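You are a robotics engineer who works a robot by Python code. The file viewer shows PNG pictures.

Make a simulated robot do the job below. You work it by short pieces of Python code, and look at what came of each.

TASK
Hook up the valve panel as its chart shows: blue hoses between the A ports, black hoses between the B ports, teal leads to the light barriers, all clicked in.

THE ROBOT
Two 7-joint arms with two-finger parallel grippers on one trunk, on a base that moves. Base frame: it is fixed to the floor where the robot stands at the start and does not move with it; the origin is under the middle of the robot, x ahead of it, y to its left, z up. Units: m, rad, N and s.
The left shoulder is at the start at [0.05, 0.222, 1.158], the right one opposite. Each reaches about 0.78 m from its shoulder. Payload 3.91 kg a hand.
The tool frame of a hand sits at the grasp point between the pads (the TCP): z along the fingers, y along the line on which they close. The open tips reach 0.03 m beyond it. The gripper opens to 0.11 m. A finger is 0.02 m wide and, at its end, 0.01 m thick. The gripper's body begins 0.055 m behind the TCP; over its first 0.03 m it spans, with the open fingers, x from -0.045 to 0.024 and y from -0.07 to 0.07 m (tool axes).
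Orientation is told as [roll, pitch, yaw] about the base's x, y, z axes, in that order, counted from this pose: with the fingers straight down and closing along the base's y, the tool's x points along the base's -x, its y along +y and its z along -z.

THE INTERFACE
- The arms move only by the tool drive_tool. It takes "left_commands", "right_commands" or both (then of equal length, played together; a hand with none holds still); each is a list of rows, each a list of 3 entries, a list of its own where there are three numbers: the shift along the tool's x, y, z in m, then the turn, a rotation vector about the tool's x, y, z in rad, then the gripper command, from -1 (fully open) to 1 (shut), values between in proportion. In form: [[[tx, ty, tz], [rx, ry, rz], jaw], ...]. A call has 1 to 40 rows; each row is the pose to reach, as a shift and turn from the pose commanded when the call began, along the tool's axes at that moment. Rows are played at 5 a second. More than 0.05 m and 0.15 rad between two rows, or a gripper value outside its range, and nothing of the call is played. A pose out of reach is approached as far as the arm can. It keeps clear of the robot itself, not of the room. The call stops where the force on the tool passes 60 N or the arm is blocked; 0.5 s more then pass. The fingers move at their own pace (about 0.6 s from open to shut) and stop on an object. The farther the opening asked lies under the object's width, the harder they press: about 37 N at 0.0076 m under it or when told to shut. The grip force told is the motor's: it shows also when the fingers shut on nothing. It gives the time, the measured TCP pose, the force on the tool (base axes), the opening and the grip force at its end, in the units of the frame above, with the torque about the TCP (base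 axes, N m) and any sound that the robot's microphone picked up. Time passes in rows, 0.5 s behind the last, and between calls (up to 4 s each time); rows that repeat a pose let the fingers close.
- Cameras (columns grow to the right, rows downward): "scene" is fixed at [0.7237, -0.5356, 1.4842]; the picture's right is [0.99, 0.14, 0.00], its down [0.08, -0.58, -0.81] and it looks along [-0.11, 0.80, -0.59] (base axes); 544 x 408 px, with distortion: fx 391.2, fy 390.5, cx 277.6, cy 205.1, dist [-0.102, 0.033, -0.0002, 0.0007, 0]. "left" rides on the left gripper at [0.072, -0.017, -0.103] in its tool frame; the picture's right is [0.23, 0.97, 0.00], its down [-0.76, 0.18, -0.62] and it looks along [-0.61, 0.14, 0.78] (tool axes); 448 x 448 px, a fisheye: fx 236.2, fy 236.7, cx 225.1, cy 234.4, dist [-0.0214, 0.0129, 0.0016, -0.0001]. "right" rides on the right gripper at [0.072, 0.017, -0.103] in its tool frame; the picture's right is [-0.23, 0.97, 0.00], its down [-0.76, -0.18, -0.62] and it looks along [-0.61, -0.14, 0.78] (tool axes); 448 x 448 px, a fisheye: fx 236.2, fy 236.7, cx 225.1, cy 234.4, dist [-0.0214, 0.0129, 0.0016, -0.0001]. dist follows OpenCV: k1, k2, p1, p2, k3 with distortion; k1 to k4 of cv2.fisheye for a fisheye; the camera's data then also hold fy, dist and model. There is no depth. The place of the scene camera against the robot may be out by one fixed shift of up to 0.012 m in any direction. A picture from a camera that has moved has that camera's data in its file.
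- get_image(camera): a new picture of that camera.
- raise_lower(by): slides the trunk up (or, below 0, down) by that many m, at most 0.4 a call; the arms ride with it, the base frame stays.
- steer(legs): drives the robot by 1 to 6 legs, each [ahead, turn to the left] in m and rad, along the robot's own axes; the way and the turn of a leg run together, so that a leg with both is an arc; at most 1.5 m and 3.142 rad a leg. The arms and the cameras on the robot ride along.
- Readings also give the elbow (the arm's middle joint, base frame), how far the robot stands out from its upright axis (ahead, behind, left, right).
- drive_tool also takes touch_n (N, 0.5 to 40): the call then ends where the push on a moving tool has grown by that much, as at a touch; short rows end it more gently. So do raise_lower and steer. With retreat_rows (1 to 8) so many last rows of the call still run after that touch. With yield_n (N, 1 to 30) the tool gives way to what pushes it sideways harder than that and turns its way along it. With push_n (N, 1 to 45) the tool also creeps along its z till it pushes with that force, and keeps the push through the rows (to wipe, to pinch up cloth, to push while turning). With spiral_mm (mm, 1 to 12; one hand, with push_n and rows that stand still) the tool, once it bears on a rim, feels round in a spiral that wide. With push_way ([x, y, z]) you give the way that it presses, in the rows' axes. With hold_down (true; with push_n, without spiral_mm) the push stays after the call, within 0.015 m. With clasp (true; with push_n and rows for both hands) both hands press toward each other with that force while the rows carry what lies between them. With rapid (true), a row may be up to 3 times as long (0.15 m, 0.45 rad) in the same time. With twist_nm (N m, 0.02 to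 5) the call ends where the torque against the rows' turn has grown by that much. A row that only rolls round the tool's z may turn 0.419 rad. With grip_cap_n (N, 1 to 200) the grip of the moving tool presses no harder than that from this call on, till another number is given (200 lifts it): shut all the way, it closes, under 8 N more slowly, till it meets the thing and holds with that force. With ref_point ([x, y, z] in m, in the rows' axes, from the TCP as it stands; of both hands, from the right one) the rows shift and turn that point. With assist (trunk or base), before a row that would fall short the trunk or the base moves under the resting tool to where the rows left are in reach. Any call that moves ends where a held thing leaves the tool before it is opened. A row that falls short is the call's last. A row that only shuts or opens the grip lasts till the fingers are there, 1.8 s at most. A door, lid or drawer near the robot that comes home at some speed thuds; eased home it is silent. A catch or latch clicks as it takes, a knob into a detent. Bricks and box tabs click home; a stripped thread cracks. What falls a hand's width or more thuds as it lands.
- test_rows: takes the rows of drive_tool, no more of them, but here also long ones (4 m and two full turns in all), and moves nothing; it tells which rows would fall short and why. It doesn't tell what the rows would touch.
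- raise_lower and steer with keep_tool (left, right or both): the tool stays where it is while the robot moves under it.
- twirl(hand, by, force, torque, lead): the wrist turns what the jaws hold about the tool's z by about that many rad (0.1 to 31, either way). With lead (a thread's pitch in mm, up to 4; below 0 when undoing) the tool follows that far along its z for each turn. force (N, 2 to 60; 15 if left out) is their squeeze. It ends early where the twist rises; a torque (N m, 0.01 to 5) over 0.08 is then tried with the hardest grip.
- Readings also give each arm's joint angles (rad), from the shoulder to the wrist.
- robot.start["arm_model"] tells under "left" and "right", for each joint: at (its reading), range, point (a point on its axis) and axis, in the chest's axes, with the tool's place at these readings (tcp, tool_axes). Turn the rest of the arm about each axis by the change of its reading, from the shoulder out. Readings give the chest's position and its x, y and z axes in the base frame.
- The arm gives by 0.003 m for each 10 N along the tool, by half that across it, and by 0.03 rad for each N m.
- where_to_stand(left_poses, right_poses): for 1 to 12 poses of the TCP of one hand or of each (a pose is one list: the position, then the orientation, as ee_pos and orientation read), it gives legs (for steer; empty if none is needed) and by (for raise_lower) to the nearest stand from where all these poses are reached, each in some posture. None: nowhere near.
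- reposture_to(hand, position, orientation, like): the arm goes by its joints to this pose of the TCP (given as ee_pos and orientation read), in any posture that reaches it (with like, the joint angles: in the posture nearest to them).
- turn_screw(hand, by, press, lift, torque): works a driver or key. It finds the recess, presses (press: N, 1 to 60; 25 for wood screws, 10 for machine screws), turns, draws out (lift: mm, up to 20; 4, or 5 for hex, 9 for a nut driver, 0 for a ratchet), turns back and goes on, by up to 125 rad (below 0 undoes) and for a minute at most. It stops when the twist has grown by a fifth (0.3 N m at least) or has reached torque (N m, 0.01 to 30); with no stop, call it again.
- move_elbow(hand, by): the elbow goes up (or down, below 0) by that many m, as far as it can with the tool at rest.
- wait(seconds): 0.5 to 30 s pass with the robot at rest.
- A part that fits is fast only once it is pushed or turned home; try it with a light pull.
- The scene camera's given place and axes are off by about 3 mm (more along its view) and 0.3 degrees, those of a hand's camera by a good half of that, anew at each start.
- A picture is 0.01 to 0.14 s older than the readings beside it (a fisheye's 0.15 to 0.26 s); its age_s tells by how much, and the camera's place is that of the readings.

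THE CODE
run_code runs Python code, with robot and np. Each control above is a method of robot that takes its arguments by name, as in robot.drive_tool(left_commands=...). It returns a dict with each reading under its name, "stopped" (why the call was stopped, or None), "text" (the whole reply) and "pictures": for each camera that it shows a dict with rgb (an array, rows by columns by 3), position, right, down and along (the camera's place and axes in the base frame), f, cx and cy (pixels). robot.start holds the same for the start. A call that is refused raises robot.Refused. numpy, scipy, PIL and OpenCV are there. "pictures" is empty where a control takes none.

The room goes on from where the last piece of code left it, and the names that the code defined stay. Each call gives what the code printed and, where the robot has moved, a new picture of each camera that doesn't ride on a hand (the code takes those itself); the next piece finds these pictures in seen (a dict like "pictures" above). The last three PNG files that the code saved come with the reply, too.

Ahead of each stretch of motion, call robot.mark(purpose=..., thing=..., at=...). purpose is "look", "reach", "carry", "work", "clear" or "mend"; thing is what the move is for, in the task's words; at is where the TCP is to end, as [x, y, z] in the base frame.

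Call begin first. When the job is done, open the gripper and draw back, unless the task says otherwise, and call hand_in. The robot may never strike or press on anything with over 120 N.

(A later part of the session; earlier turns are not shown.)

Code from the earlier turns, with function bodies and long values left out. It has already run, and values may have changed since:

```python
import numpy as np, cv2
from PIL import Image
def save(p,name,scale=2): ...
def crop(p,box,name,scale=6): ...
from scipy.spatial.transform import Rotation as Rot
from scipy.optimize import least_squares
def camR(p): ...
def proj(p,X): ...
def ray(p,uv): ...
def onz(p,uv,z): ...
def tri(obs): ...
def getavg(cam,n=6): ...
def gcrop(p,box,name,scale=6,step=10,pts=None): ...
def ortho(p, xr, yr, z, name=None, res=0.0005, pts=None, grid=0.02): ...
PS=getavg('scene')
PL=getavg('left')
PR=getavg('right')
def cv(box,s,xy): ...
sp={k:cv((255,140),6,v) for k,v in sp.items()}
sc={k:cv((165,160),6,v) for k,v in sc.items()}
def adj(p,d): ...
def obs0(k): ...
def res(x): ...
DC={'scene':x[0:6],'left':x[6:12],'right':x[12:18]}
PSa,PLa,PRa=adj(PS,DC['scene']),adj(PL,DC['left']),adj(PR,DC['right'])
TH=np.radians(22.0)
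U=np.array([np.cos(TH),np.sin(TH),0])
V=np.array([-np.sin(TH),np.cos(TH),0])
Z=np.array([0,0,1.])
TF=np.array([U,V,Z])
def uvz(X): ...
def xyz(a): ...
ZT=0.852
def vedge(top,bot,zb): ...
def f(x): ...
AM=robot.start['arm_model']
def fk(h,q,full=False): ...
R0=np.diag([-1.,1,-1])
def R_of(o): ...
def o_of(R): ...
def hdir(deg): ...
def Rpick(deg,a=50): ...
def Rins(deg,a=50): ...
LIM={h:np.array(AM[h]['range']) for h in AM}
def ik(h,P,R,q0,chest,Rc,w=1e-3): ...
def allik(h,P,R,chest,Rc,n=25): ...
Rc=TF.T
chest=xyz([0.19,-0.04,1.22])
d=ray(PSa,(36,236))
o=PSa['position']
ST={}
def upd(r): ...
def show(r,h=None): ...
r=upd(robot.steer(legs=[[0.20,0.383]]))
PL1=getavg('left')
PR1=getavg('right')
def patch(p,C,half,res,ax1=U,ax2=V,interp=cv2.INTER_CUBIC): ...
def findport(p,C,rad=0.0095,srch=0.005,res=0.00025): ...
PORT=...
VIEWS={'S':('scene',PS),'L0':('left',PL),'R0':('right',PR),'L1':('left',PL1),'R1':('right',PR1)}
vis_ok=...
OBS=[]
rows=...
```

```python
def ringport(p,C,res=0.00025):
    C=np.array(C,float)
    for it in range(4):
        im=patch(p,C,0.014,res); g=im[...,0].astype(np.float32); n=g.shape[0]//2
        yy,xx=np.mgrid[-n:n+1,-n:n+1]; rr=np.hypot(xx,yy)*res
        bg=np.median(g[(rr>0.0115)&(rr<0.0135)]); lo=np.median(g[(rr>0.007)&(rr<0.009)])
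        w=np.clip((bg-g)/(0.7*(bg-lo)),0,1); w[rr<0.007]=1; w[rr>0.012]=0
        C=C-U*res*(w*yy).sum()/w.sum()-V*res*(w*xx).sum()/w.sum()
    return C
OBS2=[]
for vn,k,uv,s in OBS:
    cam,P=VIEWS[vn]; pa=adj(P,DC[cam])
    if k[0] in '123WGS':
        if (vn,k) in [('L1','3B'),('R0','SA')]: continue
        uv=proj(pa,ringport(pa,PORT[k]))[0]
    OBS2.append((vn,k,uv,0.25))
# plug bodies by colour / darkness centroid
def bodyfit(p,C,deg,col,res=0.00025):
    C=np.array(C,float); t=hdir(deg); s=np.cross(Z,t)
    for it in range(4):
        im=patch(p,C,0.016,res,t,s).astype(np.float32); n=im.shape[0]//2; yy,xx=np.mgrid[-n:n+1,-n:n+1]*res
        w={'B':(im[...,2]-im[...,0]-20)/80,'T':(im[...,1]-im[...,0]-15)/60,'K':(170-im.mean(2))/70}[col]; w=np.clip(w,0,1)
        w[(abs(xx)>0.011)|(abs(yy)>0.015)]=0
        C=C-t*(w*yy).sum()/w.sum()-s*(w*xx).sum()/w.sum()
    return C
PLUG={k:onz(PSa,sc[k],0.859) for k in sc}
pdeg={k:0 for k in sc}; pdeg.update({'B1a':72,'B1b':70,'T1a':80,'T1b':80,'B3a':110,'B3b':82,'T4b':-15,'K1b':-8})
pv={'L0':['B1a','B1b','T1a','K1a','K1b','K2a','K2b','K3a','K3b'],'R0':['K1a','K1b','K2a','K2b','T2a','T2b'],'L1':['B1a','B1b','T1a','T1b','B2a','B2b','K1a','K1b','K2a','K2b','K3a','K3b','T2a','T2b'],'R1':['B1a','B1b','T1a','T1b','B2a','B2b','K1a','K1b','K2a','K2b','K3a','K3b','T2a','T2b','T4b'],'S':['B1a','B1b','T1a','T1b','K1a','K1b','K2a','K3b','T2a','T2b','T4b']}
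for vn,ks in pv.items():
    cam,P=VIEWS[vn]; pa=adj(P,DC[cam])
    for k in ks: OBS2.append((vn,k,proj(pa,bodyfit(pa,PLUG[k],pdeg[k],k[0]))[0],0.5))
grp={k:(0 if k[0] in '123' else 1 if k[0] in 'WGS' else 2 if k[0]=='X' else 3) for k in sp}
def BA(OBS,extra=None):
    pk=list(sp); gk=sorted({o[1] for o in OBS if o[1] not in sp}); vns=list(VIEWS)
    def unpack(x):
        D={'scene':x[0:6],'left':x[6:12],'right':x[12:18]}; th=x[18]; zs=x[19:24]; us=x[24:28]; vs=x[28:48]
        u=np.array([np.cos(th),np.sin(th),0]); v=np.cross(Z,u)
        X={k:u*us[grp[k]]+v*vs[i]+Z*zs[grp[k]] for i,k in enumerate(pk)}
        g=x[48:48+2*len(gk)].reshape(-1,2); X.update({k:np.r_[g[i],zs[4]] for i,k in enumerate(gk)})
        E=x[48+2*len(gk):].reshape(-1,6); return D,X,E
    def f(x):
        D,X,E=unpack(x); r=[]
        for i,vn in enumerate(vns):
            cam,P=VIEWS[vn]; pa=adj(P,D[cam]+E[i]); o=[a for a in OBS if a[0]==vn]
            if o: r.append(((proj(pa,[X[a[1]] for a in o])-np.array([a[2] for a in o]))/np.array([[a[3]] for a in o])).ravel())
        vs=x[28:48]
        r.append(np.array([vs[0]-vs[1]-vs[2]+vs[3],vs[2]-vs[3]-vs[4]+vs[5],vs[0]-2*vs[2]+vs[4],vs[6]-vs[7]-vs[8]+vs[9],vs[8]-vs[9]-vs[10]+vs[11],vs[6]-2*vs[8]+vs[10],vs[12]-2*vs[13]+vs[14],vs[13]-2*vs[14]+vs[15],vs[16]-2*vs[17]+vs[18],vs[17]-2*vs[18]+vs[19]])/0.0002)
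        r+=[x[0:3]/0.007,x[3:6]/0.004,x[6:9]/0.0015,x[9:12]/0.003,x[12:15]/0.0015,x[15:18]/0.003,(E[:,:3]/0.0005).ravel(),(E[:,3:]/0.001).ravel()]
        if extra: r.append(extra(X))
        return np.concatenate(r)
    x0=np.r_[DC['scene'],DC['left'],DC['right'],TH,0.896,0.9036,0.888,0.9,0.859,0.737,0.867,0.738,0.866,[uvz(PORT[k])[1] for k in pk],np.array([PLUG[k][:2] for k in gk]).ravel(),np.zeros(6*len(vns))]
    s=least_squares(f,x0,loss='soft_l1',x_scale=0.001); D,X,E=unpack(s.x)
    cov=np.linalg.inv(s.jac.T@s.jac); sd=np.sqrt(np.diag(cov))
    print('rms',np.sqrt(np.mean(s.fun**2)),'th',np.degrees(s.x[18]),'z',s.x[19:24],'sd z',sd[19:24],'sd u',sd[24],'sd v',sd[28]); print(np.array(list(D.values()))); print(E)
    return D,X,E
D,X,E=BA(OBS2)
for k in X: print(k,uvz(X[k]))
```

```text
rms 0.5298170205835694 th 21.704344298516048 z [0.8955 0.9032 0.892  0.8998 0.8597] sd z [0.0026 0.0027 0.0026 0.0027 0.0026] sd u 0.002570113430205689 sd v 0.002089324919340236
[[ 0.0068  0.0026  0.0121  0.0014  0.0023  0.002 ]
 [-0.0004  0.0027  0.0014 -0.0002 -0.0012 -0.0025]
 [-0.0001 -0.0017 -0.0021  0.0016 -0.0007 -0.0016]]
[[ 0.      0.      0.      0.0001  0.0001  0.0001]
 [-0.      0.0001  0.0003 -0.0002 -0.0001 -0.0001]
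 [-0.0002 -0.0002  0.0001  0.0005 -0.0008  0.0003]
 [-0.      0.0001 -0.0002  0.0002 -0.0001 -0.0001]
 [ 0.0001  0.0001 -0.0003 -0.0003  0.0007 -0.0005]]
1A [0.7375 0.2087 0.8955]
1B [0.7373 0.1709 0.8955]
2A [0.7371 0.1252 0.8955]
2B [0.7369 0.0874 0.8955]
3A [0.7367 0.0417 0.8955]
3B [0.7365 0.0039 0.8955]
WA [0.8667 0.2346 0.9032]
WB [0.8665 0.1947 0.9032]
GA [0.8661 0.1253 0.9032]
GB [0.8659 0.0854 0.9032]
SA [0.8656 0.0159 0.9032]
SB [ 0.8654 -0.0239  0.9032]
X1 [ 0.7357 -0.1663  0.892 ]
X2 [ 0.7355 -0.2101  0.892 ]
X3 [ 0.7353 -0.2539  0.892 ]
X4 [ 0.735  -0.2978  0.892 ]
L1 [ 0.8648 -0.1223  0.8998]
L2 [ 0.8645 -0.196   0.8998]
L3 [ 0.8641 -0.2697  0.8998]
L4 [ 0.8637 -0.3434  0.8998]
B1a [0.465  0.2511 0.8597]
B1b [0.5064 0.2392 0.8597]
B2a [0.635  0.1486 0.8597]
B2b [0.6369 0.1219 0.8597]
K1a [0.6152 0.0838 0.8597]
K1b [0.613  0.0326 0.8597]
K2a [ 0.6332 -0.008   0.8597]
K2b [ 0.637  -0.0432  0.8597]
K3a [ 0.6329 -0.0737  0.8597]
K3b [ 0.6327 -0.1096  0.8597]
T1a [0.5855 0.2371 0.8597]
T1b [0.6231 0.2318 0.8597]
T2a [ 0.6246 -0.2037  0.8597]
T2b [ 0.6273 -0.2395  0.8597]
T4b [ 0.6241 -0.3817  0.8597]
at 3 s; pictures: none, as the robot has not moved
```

```python
DC=D; PORT={k:X[k] for k in sp}; PLUG.update({k:X[k] for k in X if k not in sp})
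from scipy.spatial.transform import Slerp
from scipy.interpolate import PchipInterpolator
CMD={}; WID={'left':0.11,'right':0.11}
def meas(h): return np.array(ST[h+'_ee_pos']),R_of(ST[h+'_orientation'])
def sync(h): CMD[h]=meas(h)
def jaw(w): return float(np.clip(1-w/0.055,-1,1))
def torows(h,poses):
    P0,Rb=CMD[h]; rows=[]; prev=np.zeros(3)
    for P,R,w in poses:
        rv=Rot.from_matrix(Rb.T@R).as_rotvec(); n=np.linalg.norm(rv)
        if n>1e-6:
            alt=rv*(1-2*np.pi/n)
            if np.linalg.norm(alt-prev)<np.linalg.norm(rv-prev): rv=alt
        prev=rv; rows.append([[float(a) for a in Rb.T@(P-P0)],[float(a) for a in rv],jaw(w)])
    return rows
def path(h,wps,dl=0.03,da=0.135,start=None,ease=True):
    """wps: list of (P,R,w); smooth path sampled into rows"""
    P0,Rb=CMD[h] if start is None else start[:2]; W=[(P0,Rb,WID[h] if start is None else start[2])]+list(wps)
    s=[0]
    for a,b in zip(W[:-1],W[1:]):
        s.append(s[-1]+max(np.linalg.norm(b[0]-a[0])/dl,Rot.from_matrix(a[1].T@b[1]).magnitude()/da,0.3))
    s=np.array(s); fp=PchipInterpolator(s,np.array([w[0] for w in W])); sl=Slerp(s,Rot.from_matrix([w[1] for w in W]))
    ss=np.linspace(0,s[-1],400); Ps=fp(ss); Rs=sl(np.clip(ss,0,s[-1]))
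    c=np.r_[0,np.cumsum(np.maximum(np.maximum(np.linalg.norm(np.diff(Ps,axis=0),axis=1)/dl,(Rs[:-1].inv()*Rs[1:]).magnitude()/da),1e-6))]
    n=max(1,int(np.ceil(c[-1]-1e-3))); tt=np.arange(1,n+1)/n
    if ease and n>=3: tt=np.r_[tt[:-1]*(n-0.4)/n*1.0,(n-0.5)/n+0.1/n,1.0] if False else np.r_[tt[:-1],(n-0.3)/n,1.0]
    sq=np.clip(np.interp(tt*c[-1],c,ss),0,s[-1])
    return [(fp(a),sl([a]).as_matrix()[0],float(np.interp(a,s,[w[2] for w in W]))) for a in sq]
def drive(h,poses,quiet=False,**kw):
    r=None
    for i in range(0,len(poses),40):
        ch=poses[i:i+40]
        r=upd(robot.drive_tool(**{h+'_commands':torows(h,ch)},**kw)); WID[h]=ch[-1][2]
        if r['stopped'] or 'push_n' in kw or 'yield_n' in kw:
            sync(h); break
        CMD[h]=(ch[-1][0],ch[-1][1])
    P,R=meas(h)
    if not quiet:
        show(r,h); print('  err mm',(uvz(P-poses[-1][0])*1000).round(1),'rot',uvz(Rot.from_matrix(R@poses[-1][1].T).as_rotvec()).round(3),'rows',len(poses))
        ex=[l for l in r['text'].split('\n') if not l.startswith(('clock','left_','right_','trunk travel','robot x','stands','chest'))]
        if ex: print('  >>',ex)
    return r
def test(h,poses):
    out=robot.test_rows(**{h+'_commands':torows(h,poses[:40])}); print(len(poses),out['text'])
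sync('left'); sync('right')
Ppre=PLUG['B2a']-0.035*U+0.09*Z
test('left',path('left',[(meas('left')[0]-0.1*Z,Rot.from_rotvec(Z*np.pi/2).as_matrix()@Rins(0,70),0.05),(Ppre,Rpick(0),0.025)]))
test('left',path('left',[(meas('left')[0]-0.1*Z,Rot.from_rotvec(-Z*np.pi/2).as_matrix()@Rins(0,70),0.05),(Ppre,Rpick(0),0.025)]))
chest=np.array(ST['chest position']); Rc=np.array(ST['chest axes']).T
q0=np.array(ST['left_joint angles'])
for seed in ([0.07,0.68,-0.67,2.13,-0.12,-1.14,-2.18],[0.5,0.9,-1.2,2.13,-0.12,-1.14,-1.8]):
  q1,e=ik('left',Ppre+0.03*Z,Rpick(0),np.array(seed),chest,Rc); print(q1,e)
  for s in np.linspace(0,1,9):
    p,R,pts,_=fk('left',q0+s*(q1-q0),True); print(uvz(chest+Rc@p),uvz(Rc@R[:,2]),uvz(chest+Rc@pts[3]))
```

```text
27 left hand would fall short: row 26, 27 (row 26: joint 1, 5 at its end (1 is at the shoulder); short by 0.009 m and 0.105 rad; another posture of the arm reaches the last pose; with assist the robot looks for a place from which the rows are in reach)
28 left hand would fall short: row 7, 8, 9, 10, 11, 12, 13, 14, 15, 16, 17, 18, 19, 20, 21, 22, 23, 24, 25, 26, 27, 28 (row 7: joint 1, 7 at its end (1 is at the shoulder); short by 0.008 m and 0.122 rad; another posture of the arm reaches the last pose; with assist the robot looks for a place from which the rows are in reach)
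[ 0.1921  0.6972 -0.6116  2.4283  0.0495 -1.494  -2.2572] 8.973304345623719e-07
[0.5955 0.2    1.1692] [-0.0022 -0.0008 -1.    ] [0.3772 0.3847 1.3975]
[0.6116 0.1964 1.1584] [ 0.1692 -0.3975 -0.9019] [0.3391 0.4279 1.3655]
[0.635  0.1988 1.1652] [ 0.4127 -0.6511 -0.6371] [0.305  0.4599 1.3207]
[0.6592 0.2176 1.175 ] [ 0.6633 -0.6815 -0.3092] [0.2783 0.4789 1.2658]
[0.6767 0.2481 1.1689] [ 0.8605 -0.5058 -0.0609] [0.2618 0.4838 1.2046]
[0.6827 0.2713 1.1351] [ 0.9718 -0.2358  0.0014] [0.2568 0.4745 1.1418]
[0.6741 0.2654 1.0788] [ 0.9908 -0.0165 -0.1345] [0.2635 0.4513 1.0821]
[0.6476 0.2207 1.0197] [ 0.9201  0.0586 -0.3873] [0.2806 0.4155 1.0302]
[0.6    0.1486 0.9797] [ 0.7661 -0.     -0.6428] [0.3055 0.3688 0.9897]
[ 0.6248  0.9567 -1.0983  2.4283  0.1442 -1.455  -1.8585] 9.04697320668625e-07
[0.5955 0.2    1.1692] [-0.0022 -0.0008 -1.    ] [0.3772 0.3847 1.3975]
[0.6098 0.2041 1.1606] [ 0.1697 -0.3604 -0.9173] [0.3345 0.4227 1.3765]
[0.6317 0.2107 1.1655] [ 0.4125 -0.6008 -0.6848] [0.2985 0.4526 1.3413]
[0.6553 0.2277 1.172 ] [ 0.6574 -0.6458 -0.3884] [0.2737 0.473  1.2951]
[0.6737 0.2504 1.1632] [ 0.8457 -0.5094 -0.1591] [0.263  0.4831 1.2424]
[0.6821 0.262  1.1298] [ 0.9517 -0.2918 -0.096 ] [0.2678 0.4823 1.1887]
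[0.676  0.2465 1.077 ] [ 0.9714 -0.1129 -0.2087] [0.2875 0.471  1.1394]
[0.6495 0.2026 1.0215] [ 0.9053 -0.0294 -0.4238] [0.3196 0.4498 1.0993]
[0.6    0.1486 0.9797] [ 0.7661 -0.     -0.6428] [0.3604 0.4198 1.0722]
at 3 s; pictures: scene
```

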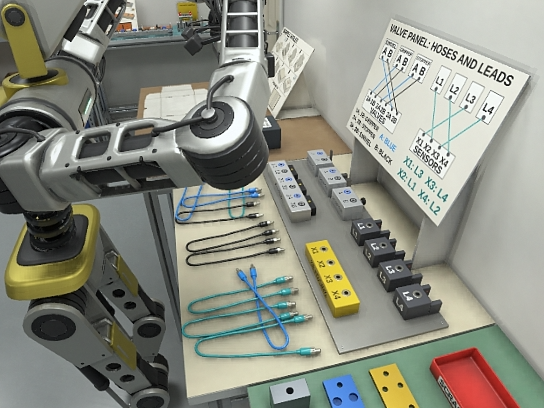

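```python
robot.mark(purpose='reach',thing='blue hose plug',at=list(PLUG['B2a']-0.0195*U+0.02*Z))
r=upd(robot.reposture_to(hand='left',position=list(Ppre),orientation=list(o_of(Rpick(0))),like=[0.3,0.85,-0.95,2.3,0.0,-1.3,-1.95])); show(r); print(r['text'])
CMD['left']=(Ppre,Rpick(0)); print(meas('left')[0]-Ppre, Rot.from_matrix(meas('left')[1]@Rpick(0).T).as_rotvec())
PL2=getavg('left'); save(PL2,'l.png',2.5)
gcrop(adj(PL2,DC['left']),(100,20,400,290),'a.png',4,20,pts=list(PORT.values())+list(PLUG.values()))
```

```text
Traceback (most recent call last):
  File "code12", line 3, in <module>
    r=upd(robot.reposture_to(hand='left',position=list(Ppre),orientation=list(o_of(Rpick(0))),like=[0.3,0.85,-0.95,2.3,0.0,-1.3,-1.95])); show(r); print(r['text'])
          ~~~~~~~~~~~~~~~~~~^^^^^^^^^^^^^^^^^^^^^^^^^^^^^^^^^^^^^^^^^^^^^^^^^^^^^^^^^^^^^^^^^^^^^^^^^^^^^^^^^^^^^^^^^^^^^^^^^^^^^^^^^^^
Refused: it found no way there; nothing moved
at 3 s; pictures: scene
```

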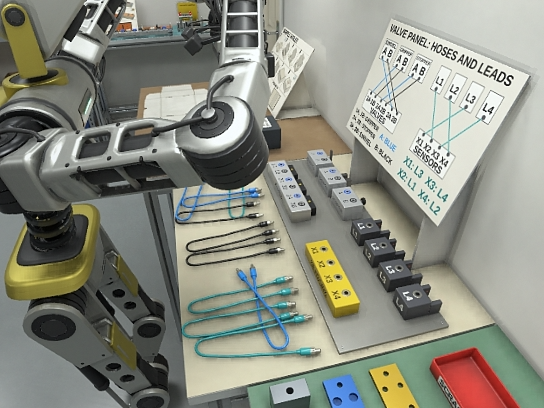

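```python
done=False
for dz in (0,0.03,0.06):
    for seed in ([0.3,0.85,-0.95,2.3,0.0,-1.3,-1.95],[0.62,0.95,-1.1,2.4,0.14,-1.45,-1.86],[0.07,0.68,-0.67,2.13,-0.12,-1.14,-2.18],[1.0,1.0,-1.6,2.3,0.1,-1.3,-1.5]):
        q1,e=ik('left',Ppre+dz*Z,Rpick(0),np.array(seed),chest,Rc)
        try:
            r=upd(robot.reposture_to(hand='left',position=[float(a) for a in Ppre+dz*Z],orientation=[float(a) for a in o_of(Rpick(0))],like=[float(a) for a in q1])); done=True; break
        except robot.Refused as ex: print(dz,q1,ex)
    if done: break
print(o_of(Rpick(0)))
if done:
    show(r); print(r['text']); CMD['left']=(Ppre+dz*Z,Rpick(0)); print(meas('left')[0]-CMD['left'][0], Rot.from_matrix(meas('left')[1]@Rpick(0).T).as_rotvec())
    PL2=getavg('left'); save(PL2,'l.png',2.5)
    gcrop(adj(PL2,DC['left']),(100,20,400,290),'a.png',4,20,pts=list(PORT.values())+list(PLUG.values()))
```

```text
0 [ 0.3596  0.8729 -0.9107  2.3691  0.0231 -1.3895 -1.9834] it found no way there; nothing moved
[ 0.      0.8727 -2.7576]
t 7.3 stopped None
left uvz [0.599  0.1475 0.9489] F [-0.1  0.8 -0.5] T [-0.02  0.01  0.02] w 0.1101 gf 0.1 q [ 0.56  0.95 -1.14  2.36  0.05 -1.38 -1.83] elb [0.35 0.42 1.06]
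right uvz [ 0.5915 -0.116   1.2097] F [-0.5 -0.1  0.6] T [-0.02 -0.   -0.02] w 0.11 gf 0.1 q [ 1.75  0.44 -1.18  1.71 -1.33  2.   -1.78] elb [ 0.52 -0.37  1.27]
clock: 7.3
left_ee_pos: [0.5001, 0.3611, 0.9489]
left_orientation: [-0.001, 0.871, -2.755]
left_contact_force: [-0.4, 0.7, -0.5]
left_wrist_torque: [-0.02, 0.0, 0.02]
left_width: 0.1101
left_finger_force: 0.1
left_joint angles: [0.56, 0.949, -1.136, 2.361, 0.051, -1.375, -1.831]
left_elbow: [0.1675, 0.5187, 1.0643]
right_ee_pos: [0.5919, 0.114, 1.2097]
right_orientation: [-0.001, -0.001, 0.389]
right_contact_force: [-0.4, -0.3, 0.6]
right_wrist_torque: [-0.02, -0.01, -0.02]
right_width: 0.11
right_finger_force: 0.1
right_joint angles: [1.747, 0.438, -1.183, 1.712, -1.326, 1.998, -1.782]
right_elbow: [0.6175, -0.1464, 1.272]
trunk travel left (down, up): [-0.46, 0.022]
robot x, y, heading: [0.1953, 0.0391, 0.39]
stands out: [0.44, 0.293, 0.52, 0.398]
chest position: [0.1957, 0.0393, 1.2188]
chest axes: [[0.9252, 0.3794, 0.0], [-0.3794, 0.9252, -0.0001], [0.0, 0.0001, 1.0]]
[-0.0006 -0.0015 -0.0008] [-0.      0.0018  0.0034]
at 7 s; pictures: scene, l.png, a.png
```

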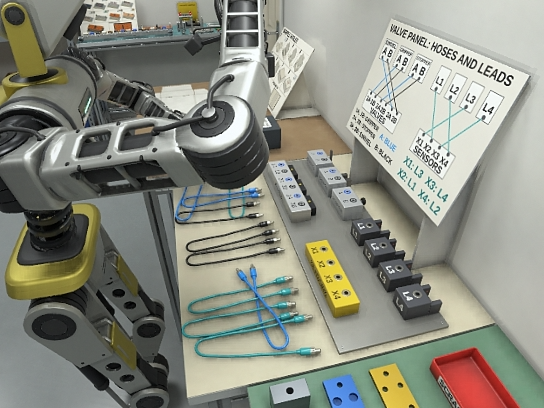

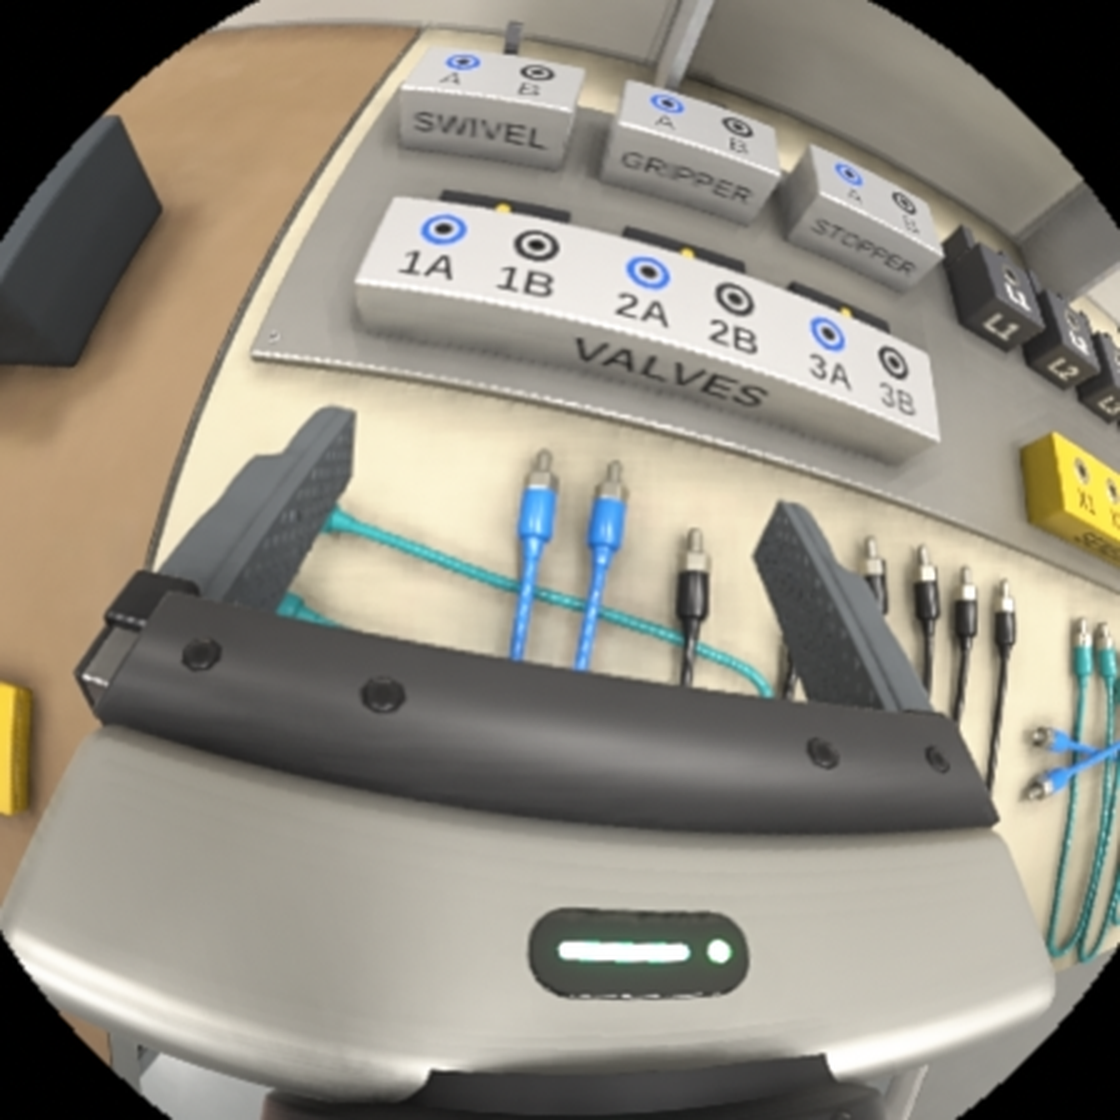

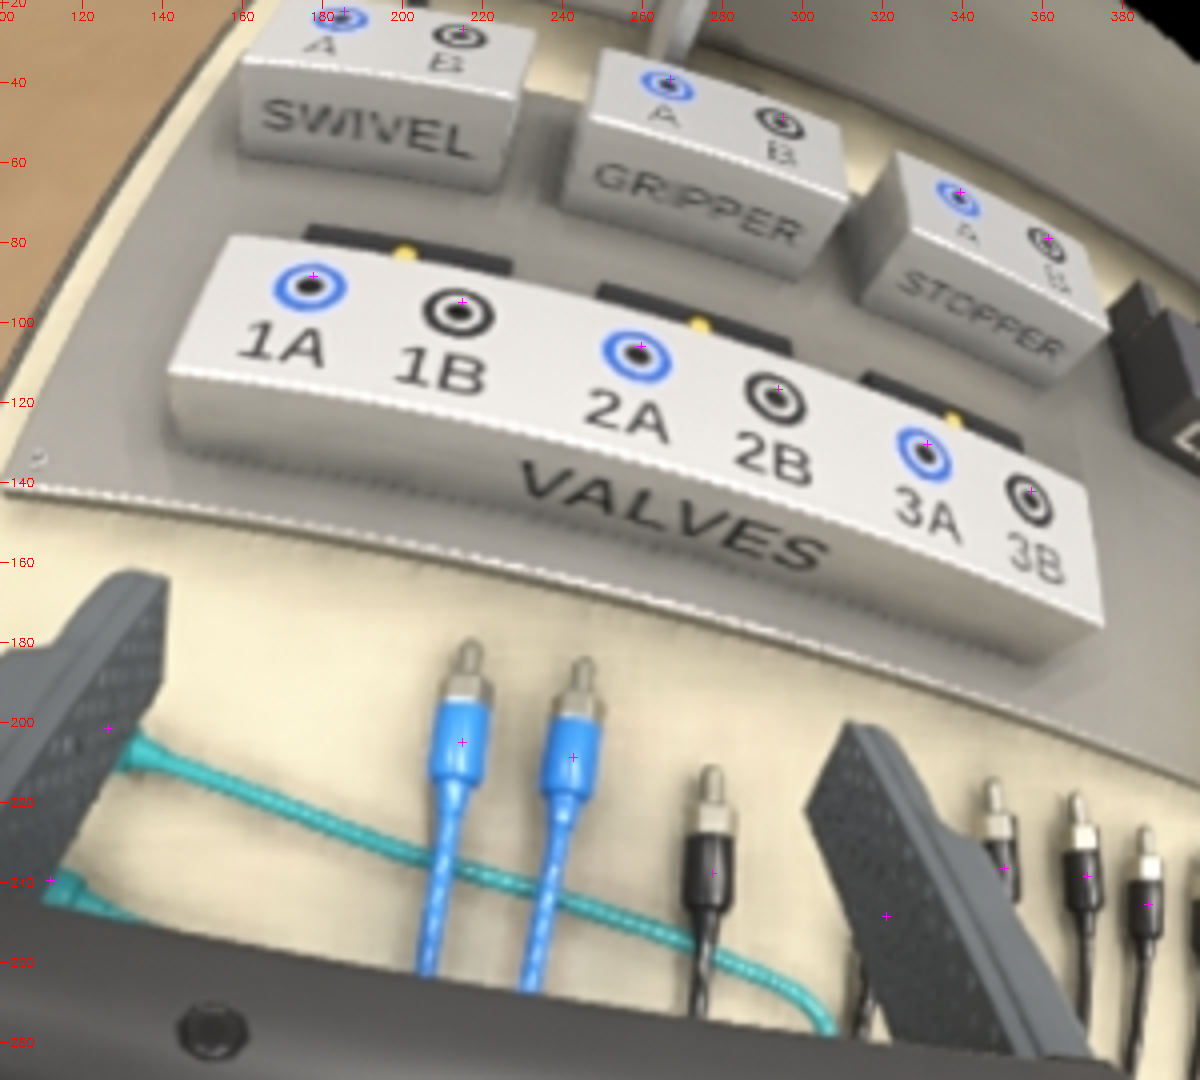

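```python
VIEWS['L2']=('left',PL2); pa=adj(PL2,DC['left'])
for k in ['1A','1B','2A','2B','3A','3B','WA','WB','GA','GB','SA','SB']:
    OBS2.append(('L2',k,proj(pa,ringport(pa,PORT[k]-0.002*U))[0],0.25))
for k in ['B2a','B2b','K1a','K2b','K3a','K3b']:
    OBS2.append(('L2',k,proj(pa,bodyfit(pa,PLUG[k],0,k[0]))[0],0.8))
D,X,E=BA(OBS2)
DC=D; PORT={k:X[k] for k in sp}; PLUG.update({k:X[k] for k in X if k not in sp})
for k in X: print(k,uvz(X[k]))
def topview(p,C,half=0.04,res=0.0001,deg=0,name=None,pts=(),tick=0.005):
    t=hdir(deg); s=np.cross(Z,t); im=patch(p,C,half,res,t,s).copy(); n=im.shape[0]//2
    for a in np.arange(-int(half/tick),int(half/tick)+1)*tick:
        i=int(round(n-a/res)); cv2.line(im,(0,i),(8,i),(255,0,0),1); cv2.putText(im,'%d'%round(a*1000),(10,i+4),0,.4,(255,0,0),1)
        cv2.line(im,(i,0),(i,8),(255,0,0),1); cv2.putText(im,'%d'%round(a*1000),(i-10,20),0,.4,(255,0,0),1)
    cv2.drawMarker(im,(n,n),(255,0,255),cv2.MARKER_CROSS,15,1)
    for q in pts: cv2.drawMarker(im,(int(round(n-(q-C)@s/res)),int(round(n-(q-C)@t/res))),(255,0,0),cv2.MARKER_TILTED_CROSS,9,1)
    if name: Image.fromarray(im).save(name)
    return im
pa=adj(PL2,DC['left']+E[-1])
topview(pa,PLUG['B2a'],0.05,name='a.png'); topview(pa,PORT['1B'],0.05,name='b.png')
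```

```text
rms 0.5507595159534543 th 21.694651203669203 z [0.8946 0.902  0.8908 0.8986 0.8583] sd z [0.0021 0.0021 0.0022 0.0022 0.0022] sd u 0.0013597007025366275 sd v 0.0017245499288405701
[[ 0.0055  0.0035  0.0124  0.0014  0.0024  0.0023]
 [-0.      0.0013  0.0015 -0.     -0.0012 -0.0023]
 [-0.0002 -0.0032 -0.0019  0.0017 -0.001  -0.0013]]
[[ 0.      0.      0.      0.0001  0.0001  0.0001]
 [-0.0001  0.      0.0004 -0.0001 -0.0002  0.0001]
 [-0.0002 -0.0002  0.0001  0.0006 -0.001   0.0003]
 [ 0.      0.0001 -0.0001  0.      0.      0.0001]
 [ 0.0002  0.     -0.0003 -0.0003  0.0008 -0.0004]
 [ 0.0001 -0.     -0.0001  0.0001  0.     -0.0004]]
1A [0.7364 0.209  0.8946]
1B [0.7362 0.1712 0.8946]
2A [0.736  0.1254 0.8946]
2B [0.7358 0.0877 0.8946]
3A [0.7355 0.0418 0.8946]
3B [0.7353 0.0041 0.8946]
WA [0.8657 0.2348 0.902 ]
WB [0.8655 0.195  0.902 ]
GA [0.8652 0.1255 0.902 ]
GB [0.865  0.0857 0.902 ]
SA [0.8646 0.0162 0.902 ]
SB [ 0.8644 -0.0236  0.902 ]
X1 [ 0.7346 -0.166   0.8908]
X2 [ 0.7343 -0.2098  0.8908]
X3 [ 0.7341 -0.2537  0.8908]
X4 [ 0.7339 -0.2975  0.8908]
L1 [ 0.8638 -0.122   0.8986]
L2 [ 0.8634 -0.1957  0.8986]
L3 [ 0.863  -0.2695  0.8986]
L4 [ 0.8626 -0.3432  0.8986]
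B1a [0.4639 0.2518 0.8583]
B1b [0.5054 0.2399 0.8583]
B2a [0.6344 0.1489 0.8583]
B2b [0.6361 0.1221 0.8583]
K1a [0.614  0.0846 0.8583]
K1b [0.612  0.0331 0.8583]
K2a [ 0.6322 -0.0076  0.8583]
K2b [ 0.6358 -0.0426  0.8583]
K3a [ 0.6317 -0.073   0.8583]
K3b [ 0.6314 -0.1091  0.8583]
T1a [0.5845 0.2377 0.8583]
T1b [0.6221 0.2323 0.8583]
T2a [ 0.6235 -0.2034  0.8583]
T2b [ 0.6262 -0.2391  0.8583]
T4b [ 0.6229 -0.3814  0.8583]
at 7 s; pictures: a.png, b.png
```

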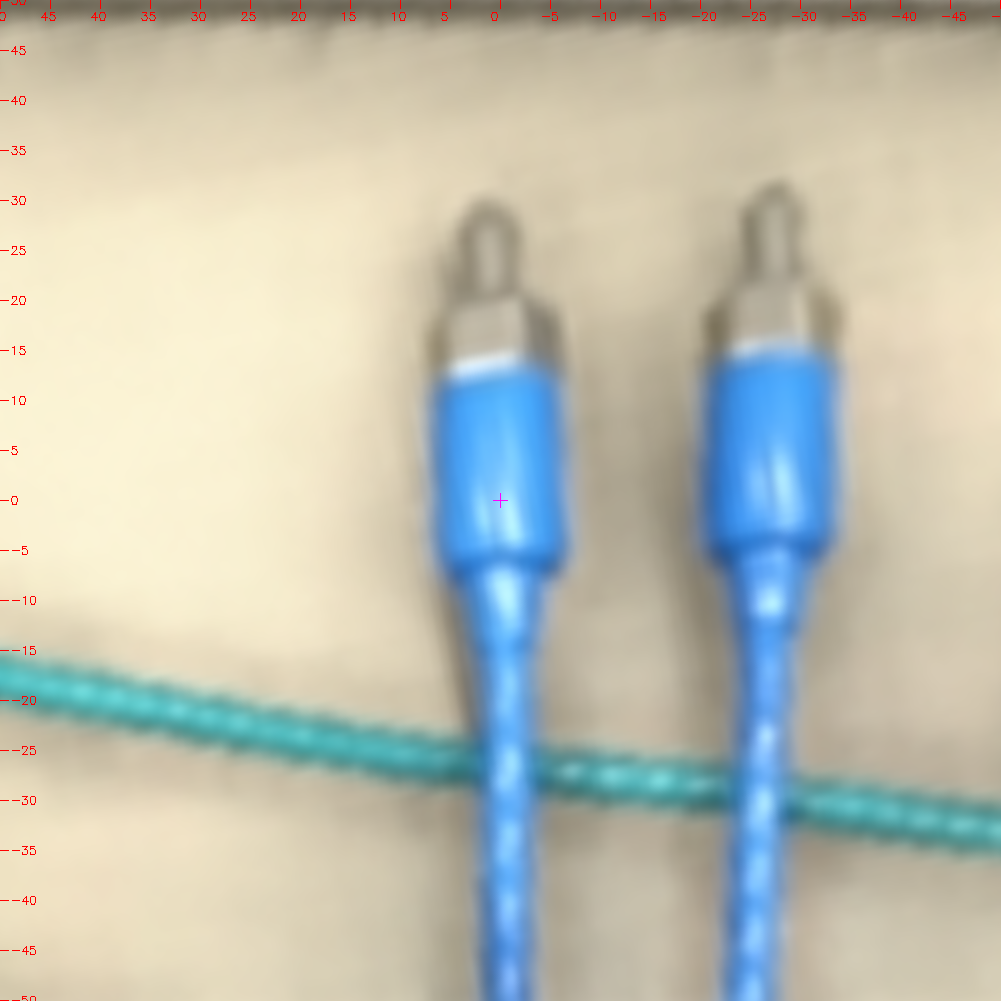

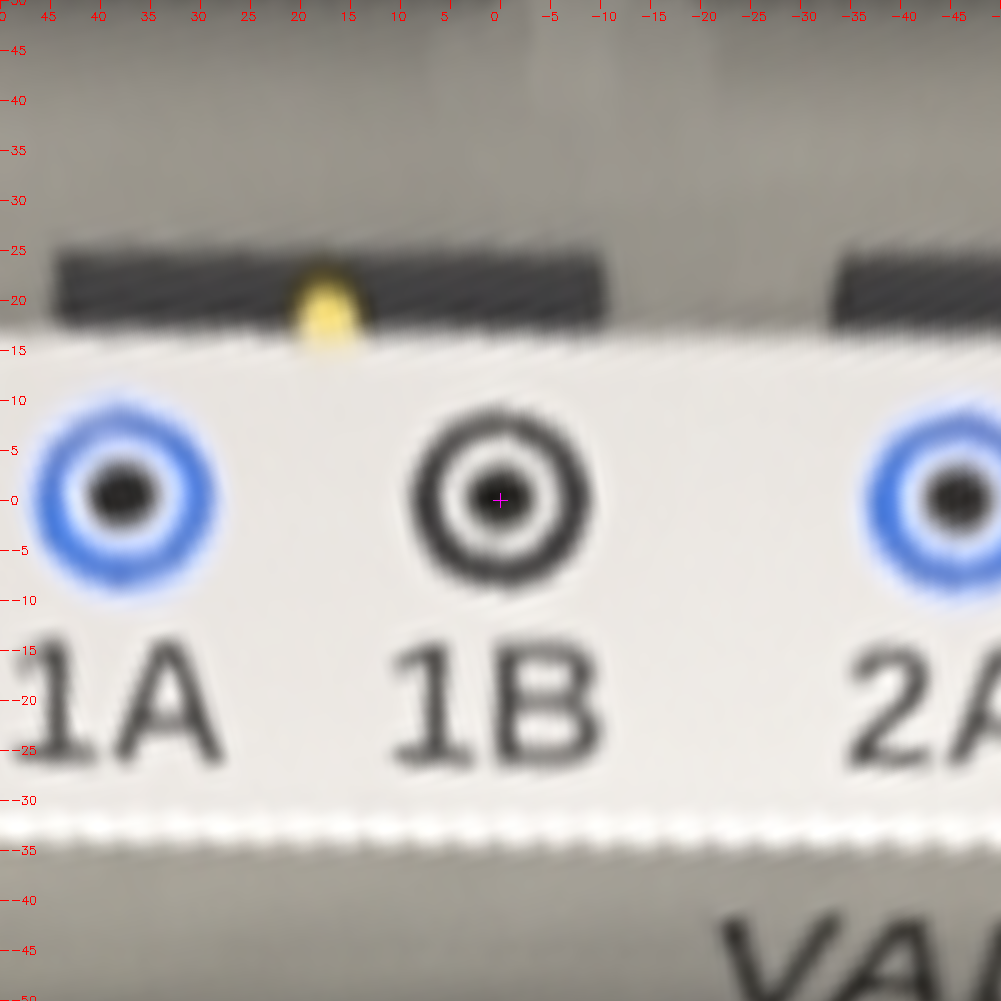

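```python
A=50; ca,sa=np.cos(np.radians(A)),np.sin(np.radians(A))
TIPDROP=0.01*sa+0.03*ca   # lowest finger corner under the TCP
AHEAD=0.0155
def grasp_pose(G,deg,zt=None):
    t=hdir(deg); P=np.array(G)-AHEAD*t; P[2]=(ZT if zt is None else zt)+TIPDROP+0.0007
    return P,Rpick(deg)
ZT=0.8515
G=PLUG['B2a']+0.001*U+0.0015*V
Pg,Rg=grasp_pose(G,1.5)
r=drive('left',path('left',[(Pg+0.04*Z-0.005*U,Rg,0.021),(Pg+0.017*Z,Rg,0.021)],dl=0.018))
PL3=getavg('left'); pa=adj(PL3,DC['left'])
gcrop(pa,(140,120,320,300),'a.png',6,10,pts=[PLUG['B2a'],PLUG['B2b']])
topview(pa,PLUG['B2a'],0.05,name='b.png')
```

```text
t 8.6 stopped None
left uvz [0.6212 0.1496 0.8966] F [ 0.4 -0.1  0. ] T [-0.01  0.01  0.02] w 0.021 gf 0.0 q [ 0.51  0.88 -1.18  2.17 -0.06 -1.26 -1.78] elb [0.35 0.4  1.05]
  err mm [ 1.3 -0.4  0.5] rot [-0.001 -0.     0.001] rows 5
  >> ["left joints allow a turn about the tool's z of: [2.094, -3.491]"]
at 9 s; pictures: scene, a.png, b.png
```

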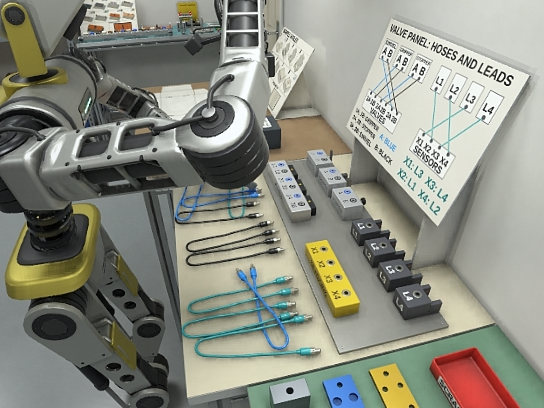

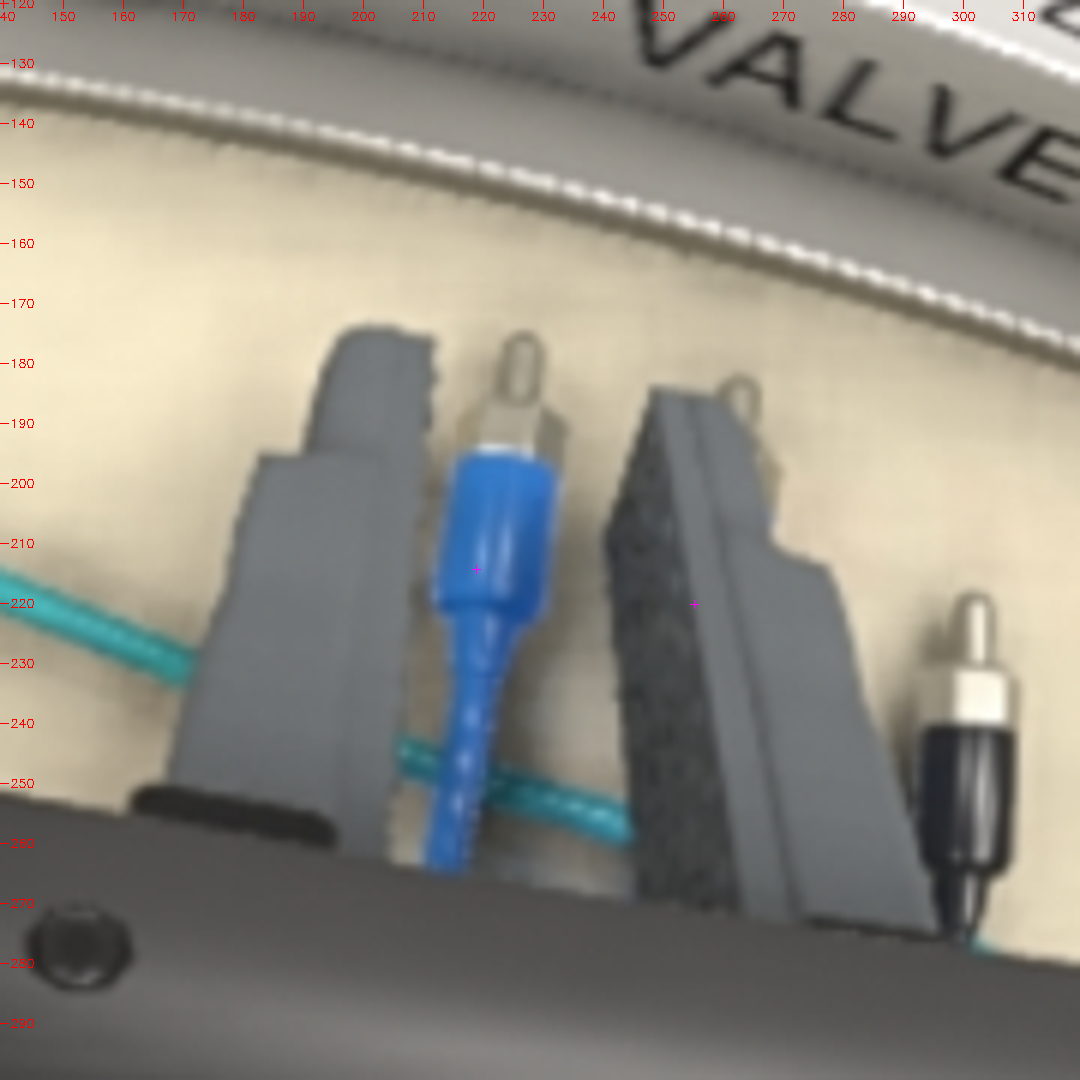

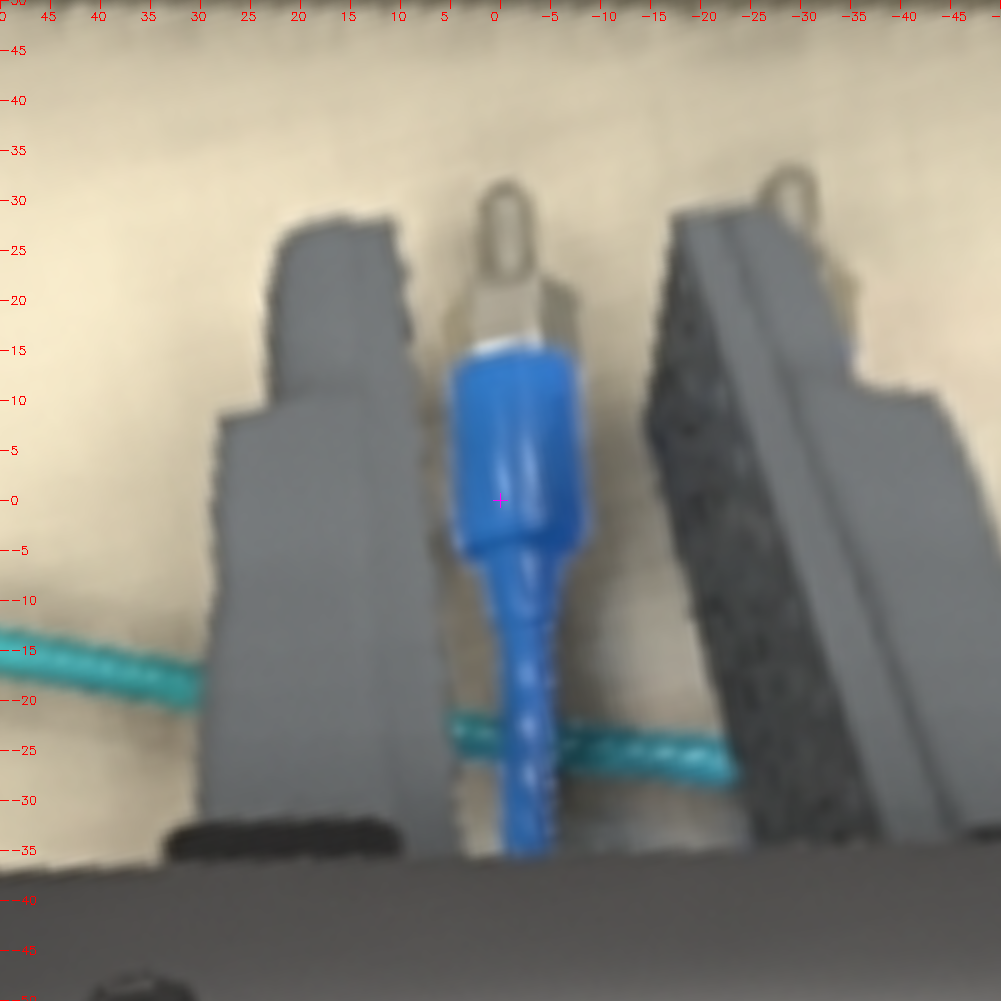

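```python
g=robot.get_image(camera='left'); print(g['text'],g['taken'],g['pictures']['left']['age_s'])
PL3b=getavg('left'); print(PL3b['position']-PL3['position'],np.abs(PL3b['rgb'].astype(float)-PL3['rgb']).mean())
def shift(a,b,box):
    A_=cv2.cvtColor(a['rgb'],cv2.COLOR_RGB2GRAY)[box[1]:box[3],box[0]:box[2]].astype(np.float32); B_=cv2.cvtColor(b['rgb'],cv2.COLOR_RGB2GRAY)[box[1]:box[3],box[0]:box[2]].astype(np.float32)
    M=np.eye(2,3,dtype=np.float32); cv2.findTransformECC(A_,B_,M,cv2.MOTION_TRANSLATION); return M[:,2]
print(shift(PL3,PL3b,(150,40,330,150)))
P,R=meas('left'); print('cam in tool',R.T@(PL3b['position']-P), camR(PL3b)@R)
pa=adj(PL3b,DC['left']); w=ST['left_width']
tips=[P+R@np.array([x,y,0.03]) for x in(-.01,.01) for y in(-w/2,w/2)]
gcrop(pa,(140,120,320,300),'a.png',6,10,pts=tips+[PLUG['B2a']])
for k in ['1A','1B','2A','2B','3A']: print(k,uvz(ringport(pa,PORT[k])-PORT[k])*1000)
```

```text
taken  0.246
[0. 0. 0.] 0.5731358949829932
[ 0.0003 -0.0024]
cam in tool [ 0.0728 -0.0158 -0.1046] [[ 0.2263  0.9741  0.0019]
 [-0.7602  0.1778 -0.6248]
 [-0.6089  0.14    0.7807]]
1A [ 1.5233 -2.2616  0.    ]
1B [ 1.4458 -2.0205  0.    ]
2A [ 1.5587 -1.6822  0.    ]
2B [ 1.4541 -1.5057  0.    ]
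3A [ 1.4518 -1.266   0.    ]
at 9 s; pictures: a.png
```

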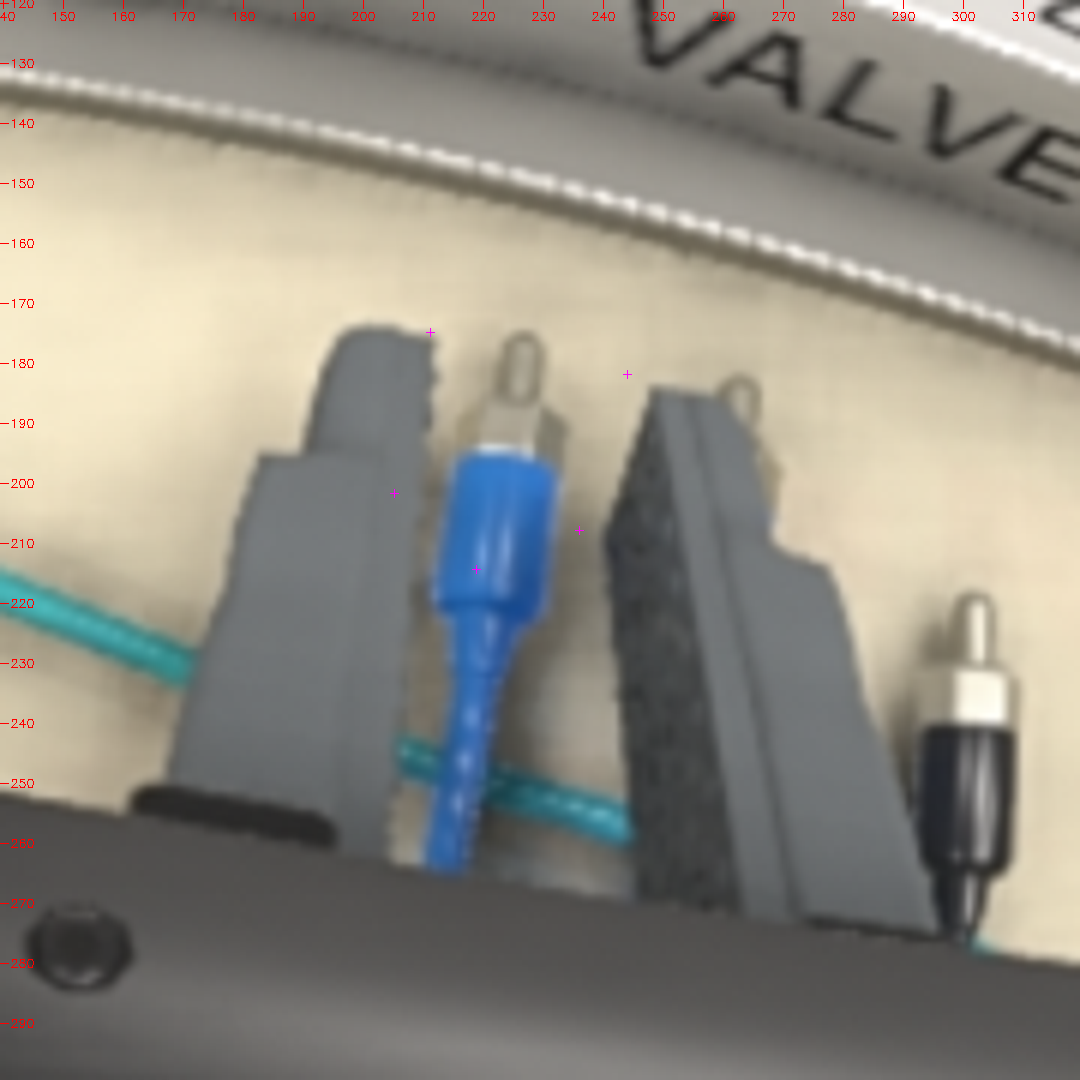

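```python
rd={'L0':(PL,robot.start['left_ee_pos'],robot.start['left_orientation']),'L1':(PL1,[0.4772,0.4074,1.1704],[0,0,0.39]),'L2':(PL2,[0.5001,0.3611,0.9489],[-0.001,0.871,-2.755]),'L3':(PL3,ST['left_ee_pos'],ST['left_orientation']),
'R0':(PR,robot.start['right_ee_pos'],robot.start['right_orientation']),'R1':(PR1,[0.5917,0.1139,1.2097],[-0.001,-0.001,0.389])}
PR2=getavg('right'); rd['R2']=(PR2,ST['right_ee_pos'],ST['right_orientation'])
for k,(p,P,o) in rd.items():
    R=R_of(o); print(k,R.T@(p['position']-np.array(P)),(camR(p)@R).ravel())
print(PR2['position']-PR1['position'],shift(PR1,PR2,(90,50,290,200)))
for nm,Pc,Rcm,p in (('L2',Ppre,Rpick(0),PL2),('L3',CMD['left'][0],CMD['left'][1],PL3)): print(nm,'vs cmd',Rcm.T@(p['position']-Pc))
for h in ('left','right'):
    p,R=fk(h,ST[h+'_joint angles']); print(h,np.array(ST['chest position'])+np.array(ST['chest axes']).T@p-meas(h)[0])
print(ST['left_ee_pos'],ST['left_orientation'])
```

```text
L0 [ 0.0727 -0.0171 -0.1052] [ 0.2255  0.9742 -0.0006 -0.7624  0.176  -0.6226 -0.6066  0.141   0.7825]
L1 [ 0.0737 -0.017  -0.1026] [ 0.2261  0.9741  0.0003 -0.7622  0.1771 -0.6226 -0.6065  0.1404  0.7825]
L2 [ 0.0733 -0.0186 -0.1032] [ 0.2244  0.9745 -0.0038 -0.7612  0.1729 -0.6249 -0.6084  0.1431  0.7806]
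L3 [ 0.0728 -0.0158 -0.1046] [ 0.2263  0.9741  0.0019 -0.7602  0.1778 -0.6248 -0.6089  0.14    0.7807]
R0 [ 0.0707  0.018  -0.1045] [-0.2287  0.9736 -0.0007 -0.76   -0.179  -0.6248 -0.6084 -0.1423  0.7807]
R1 [ 0.0714  0.0173 -0.1038] [-0.2284  0.9736 -0.001  -0.7618 -0.1794 -0.6226 -0.6062 -0.1415  0.7825]
R2 [ 0.0716  0.0173 -0.1038] [-0.2281  0.9736 -0.0011 -0.7617 -0.1792 -0.6228 -0.6065 -0.1411  0.7824]
[0.0002 0.     0.0002] [-0.367  -0.4311]
L2 vs cmd [ 0.0721 -0.0173 -0.1035]
L3 vs cmd [ 0.074  -0.0154 -0.1039]
left [ 0.0004 -0.0002 -0.0001]
right [ 0.0004 -0.0001 -0.0008]
[0.5199, 0.3714, 0.8966] [0.001, 0.873, -2.73]
at 9 s; pictures: none, as the robot has not moved
```

```python
CT={'left':(np.array([0.0724,-0.0171,-0.1034]),np.array([[0.2256,0.9742,0],[-0.7613,0.1763,-0.6238],[-0.6077,0.1408,0.7815]])),
    'right':(np.array([0.0720,0.0172,-0.1036]),np.array([[-0.2270,0.9739,0],[-0.7611,-0.1774,-0.6238],[-0.6075,-0.1416,0.7815]]))}
for h in CT:
    u_,s_,vt=np.linalg.svd(CT[h][1]); CT[h]=(CT[h][0],u_@vt)
def camat(p,h,P,R):
    q=dict(p); q['position']=P+R@CT[h][0]; q['right'],q['down'],q['along']=CT[h][1]@R.T; return q
P0=CMD['left'][0]
r=drive('left',[(Pg+0.008*Z,Rg,0.021),(Pg+0.003*Z,Rg,0.021)]+[(Pg+(0.003-0.001*i)*Z,Rg,0.021) for i in range(1,8)],touch_n=3)
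print(uvz(Pg)); PL4=getavg('left'); gcrop(PL4,(140,120,320,300),'a.png',6,10)
```

```text
t 10.7 stopped None
left uvz [0.6204 0.1508 0.8768] F [-0.7 -0.2  1.5] T [ 0.01 -0.03 -0.02] w 0.021 gf 0.0 q [ 0.48  0.87 -1.19  2.12 -0.11 -1.21 -1.76] elb [0.34 0.4  1.04]
  err mm [0.5 0.8 1.7] rot [-0.001 -0.     0.001] rows 9
  >> ["left joints allow a turn about the tool's z of: [2.094, -3.491]"]
[0.6199 0.15   0.8791]
at 11 s; pictures: scene, a.png
```

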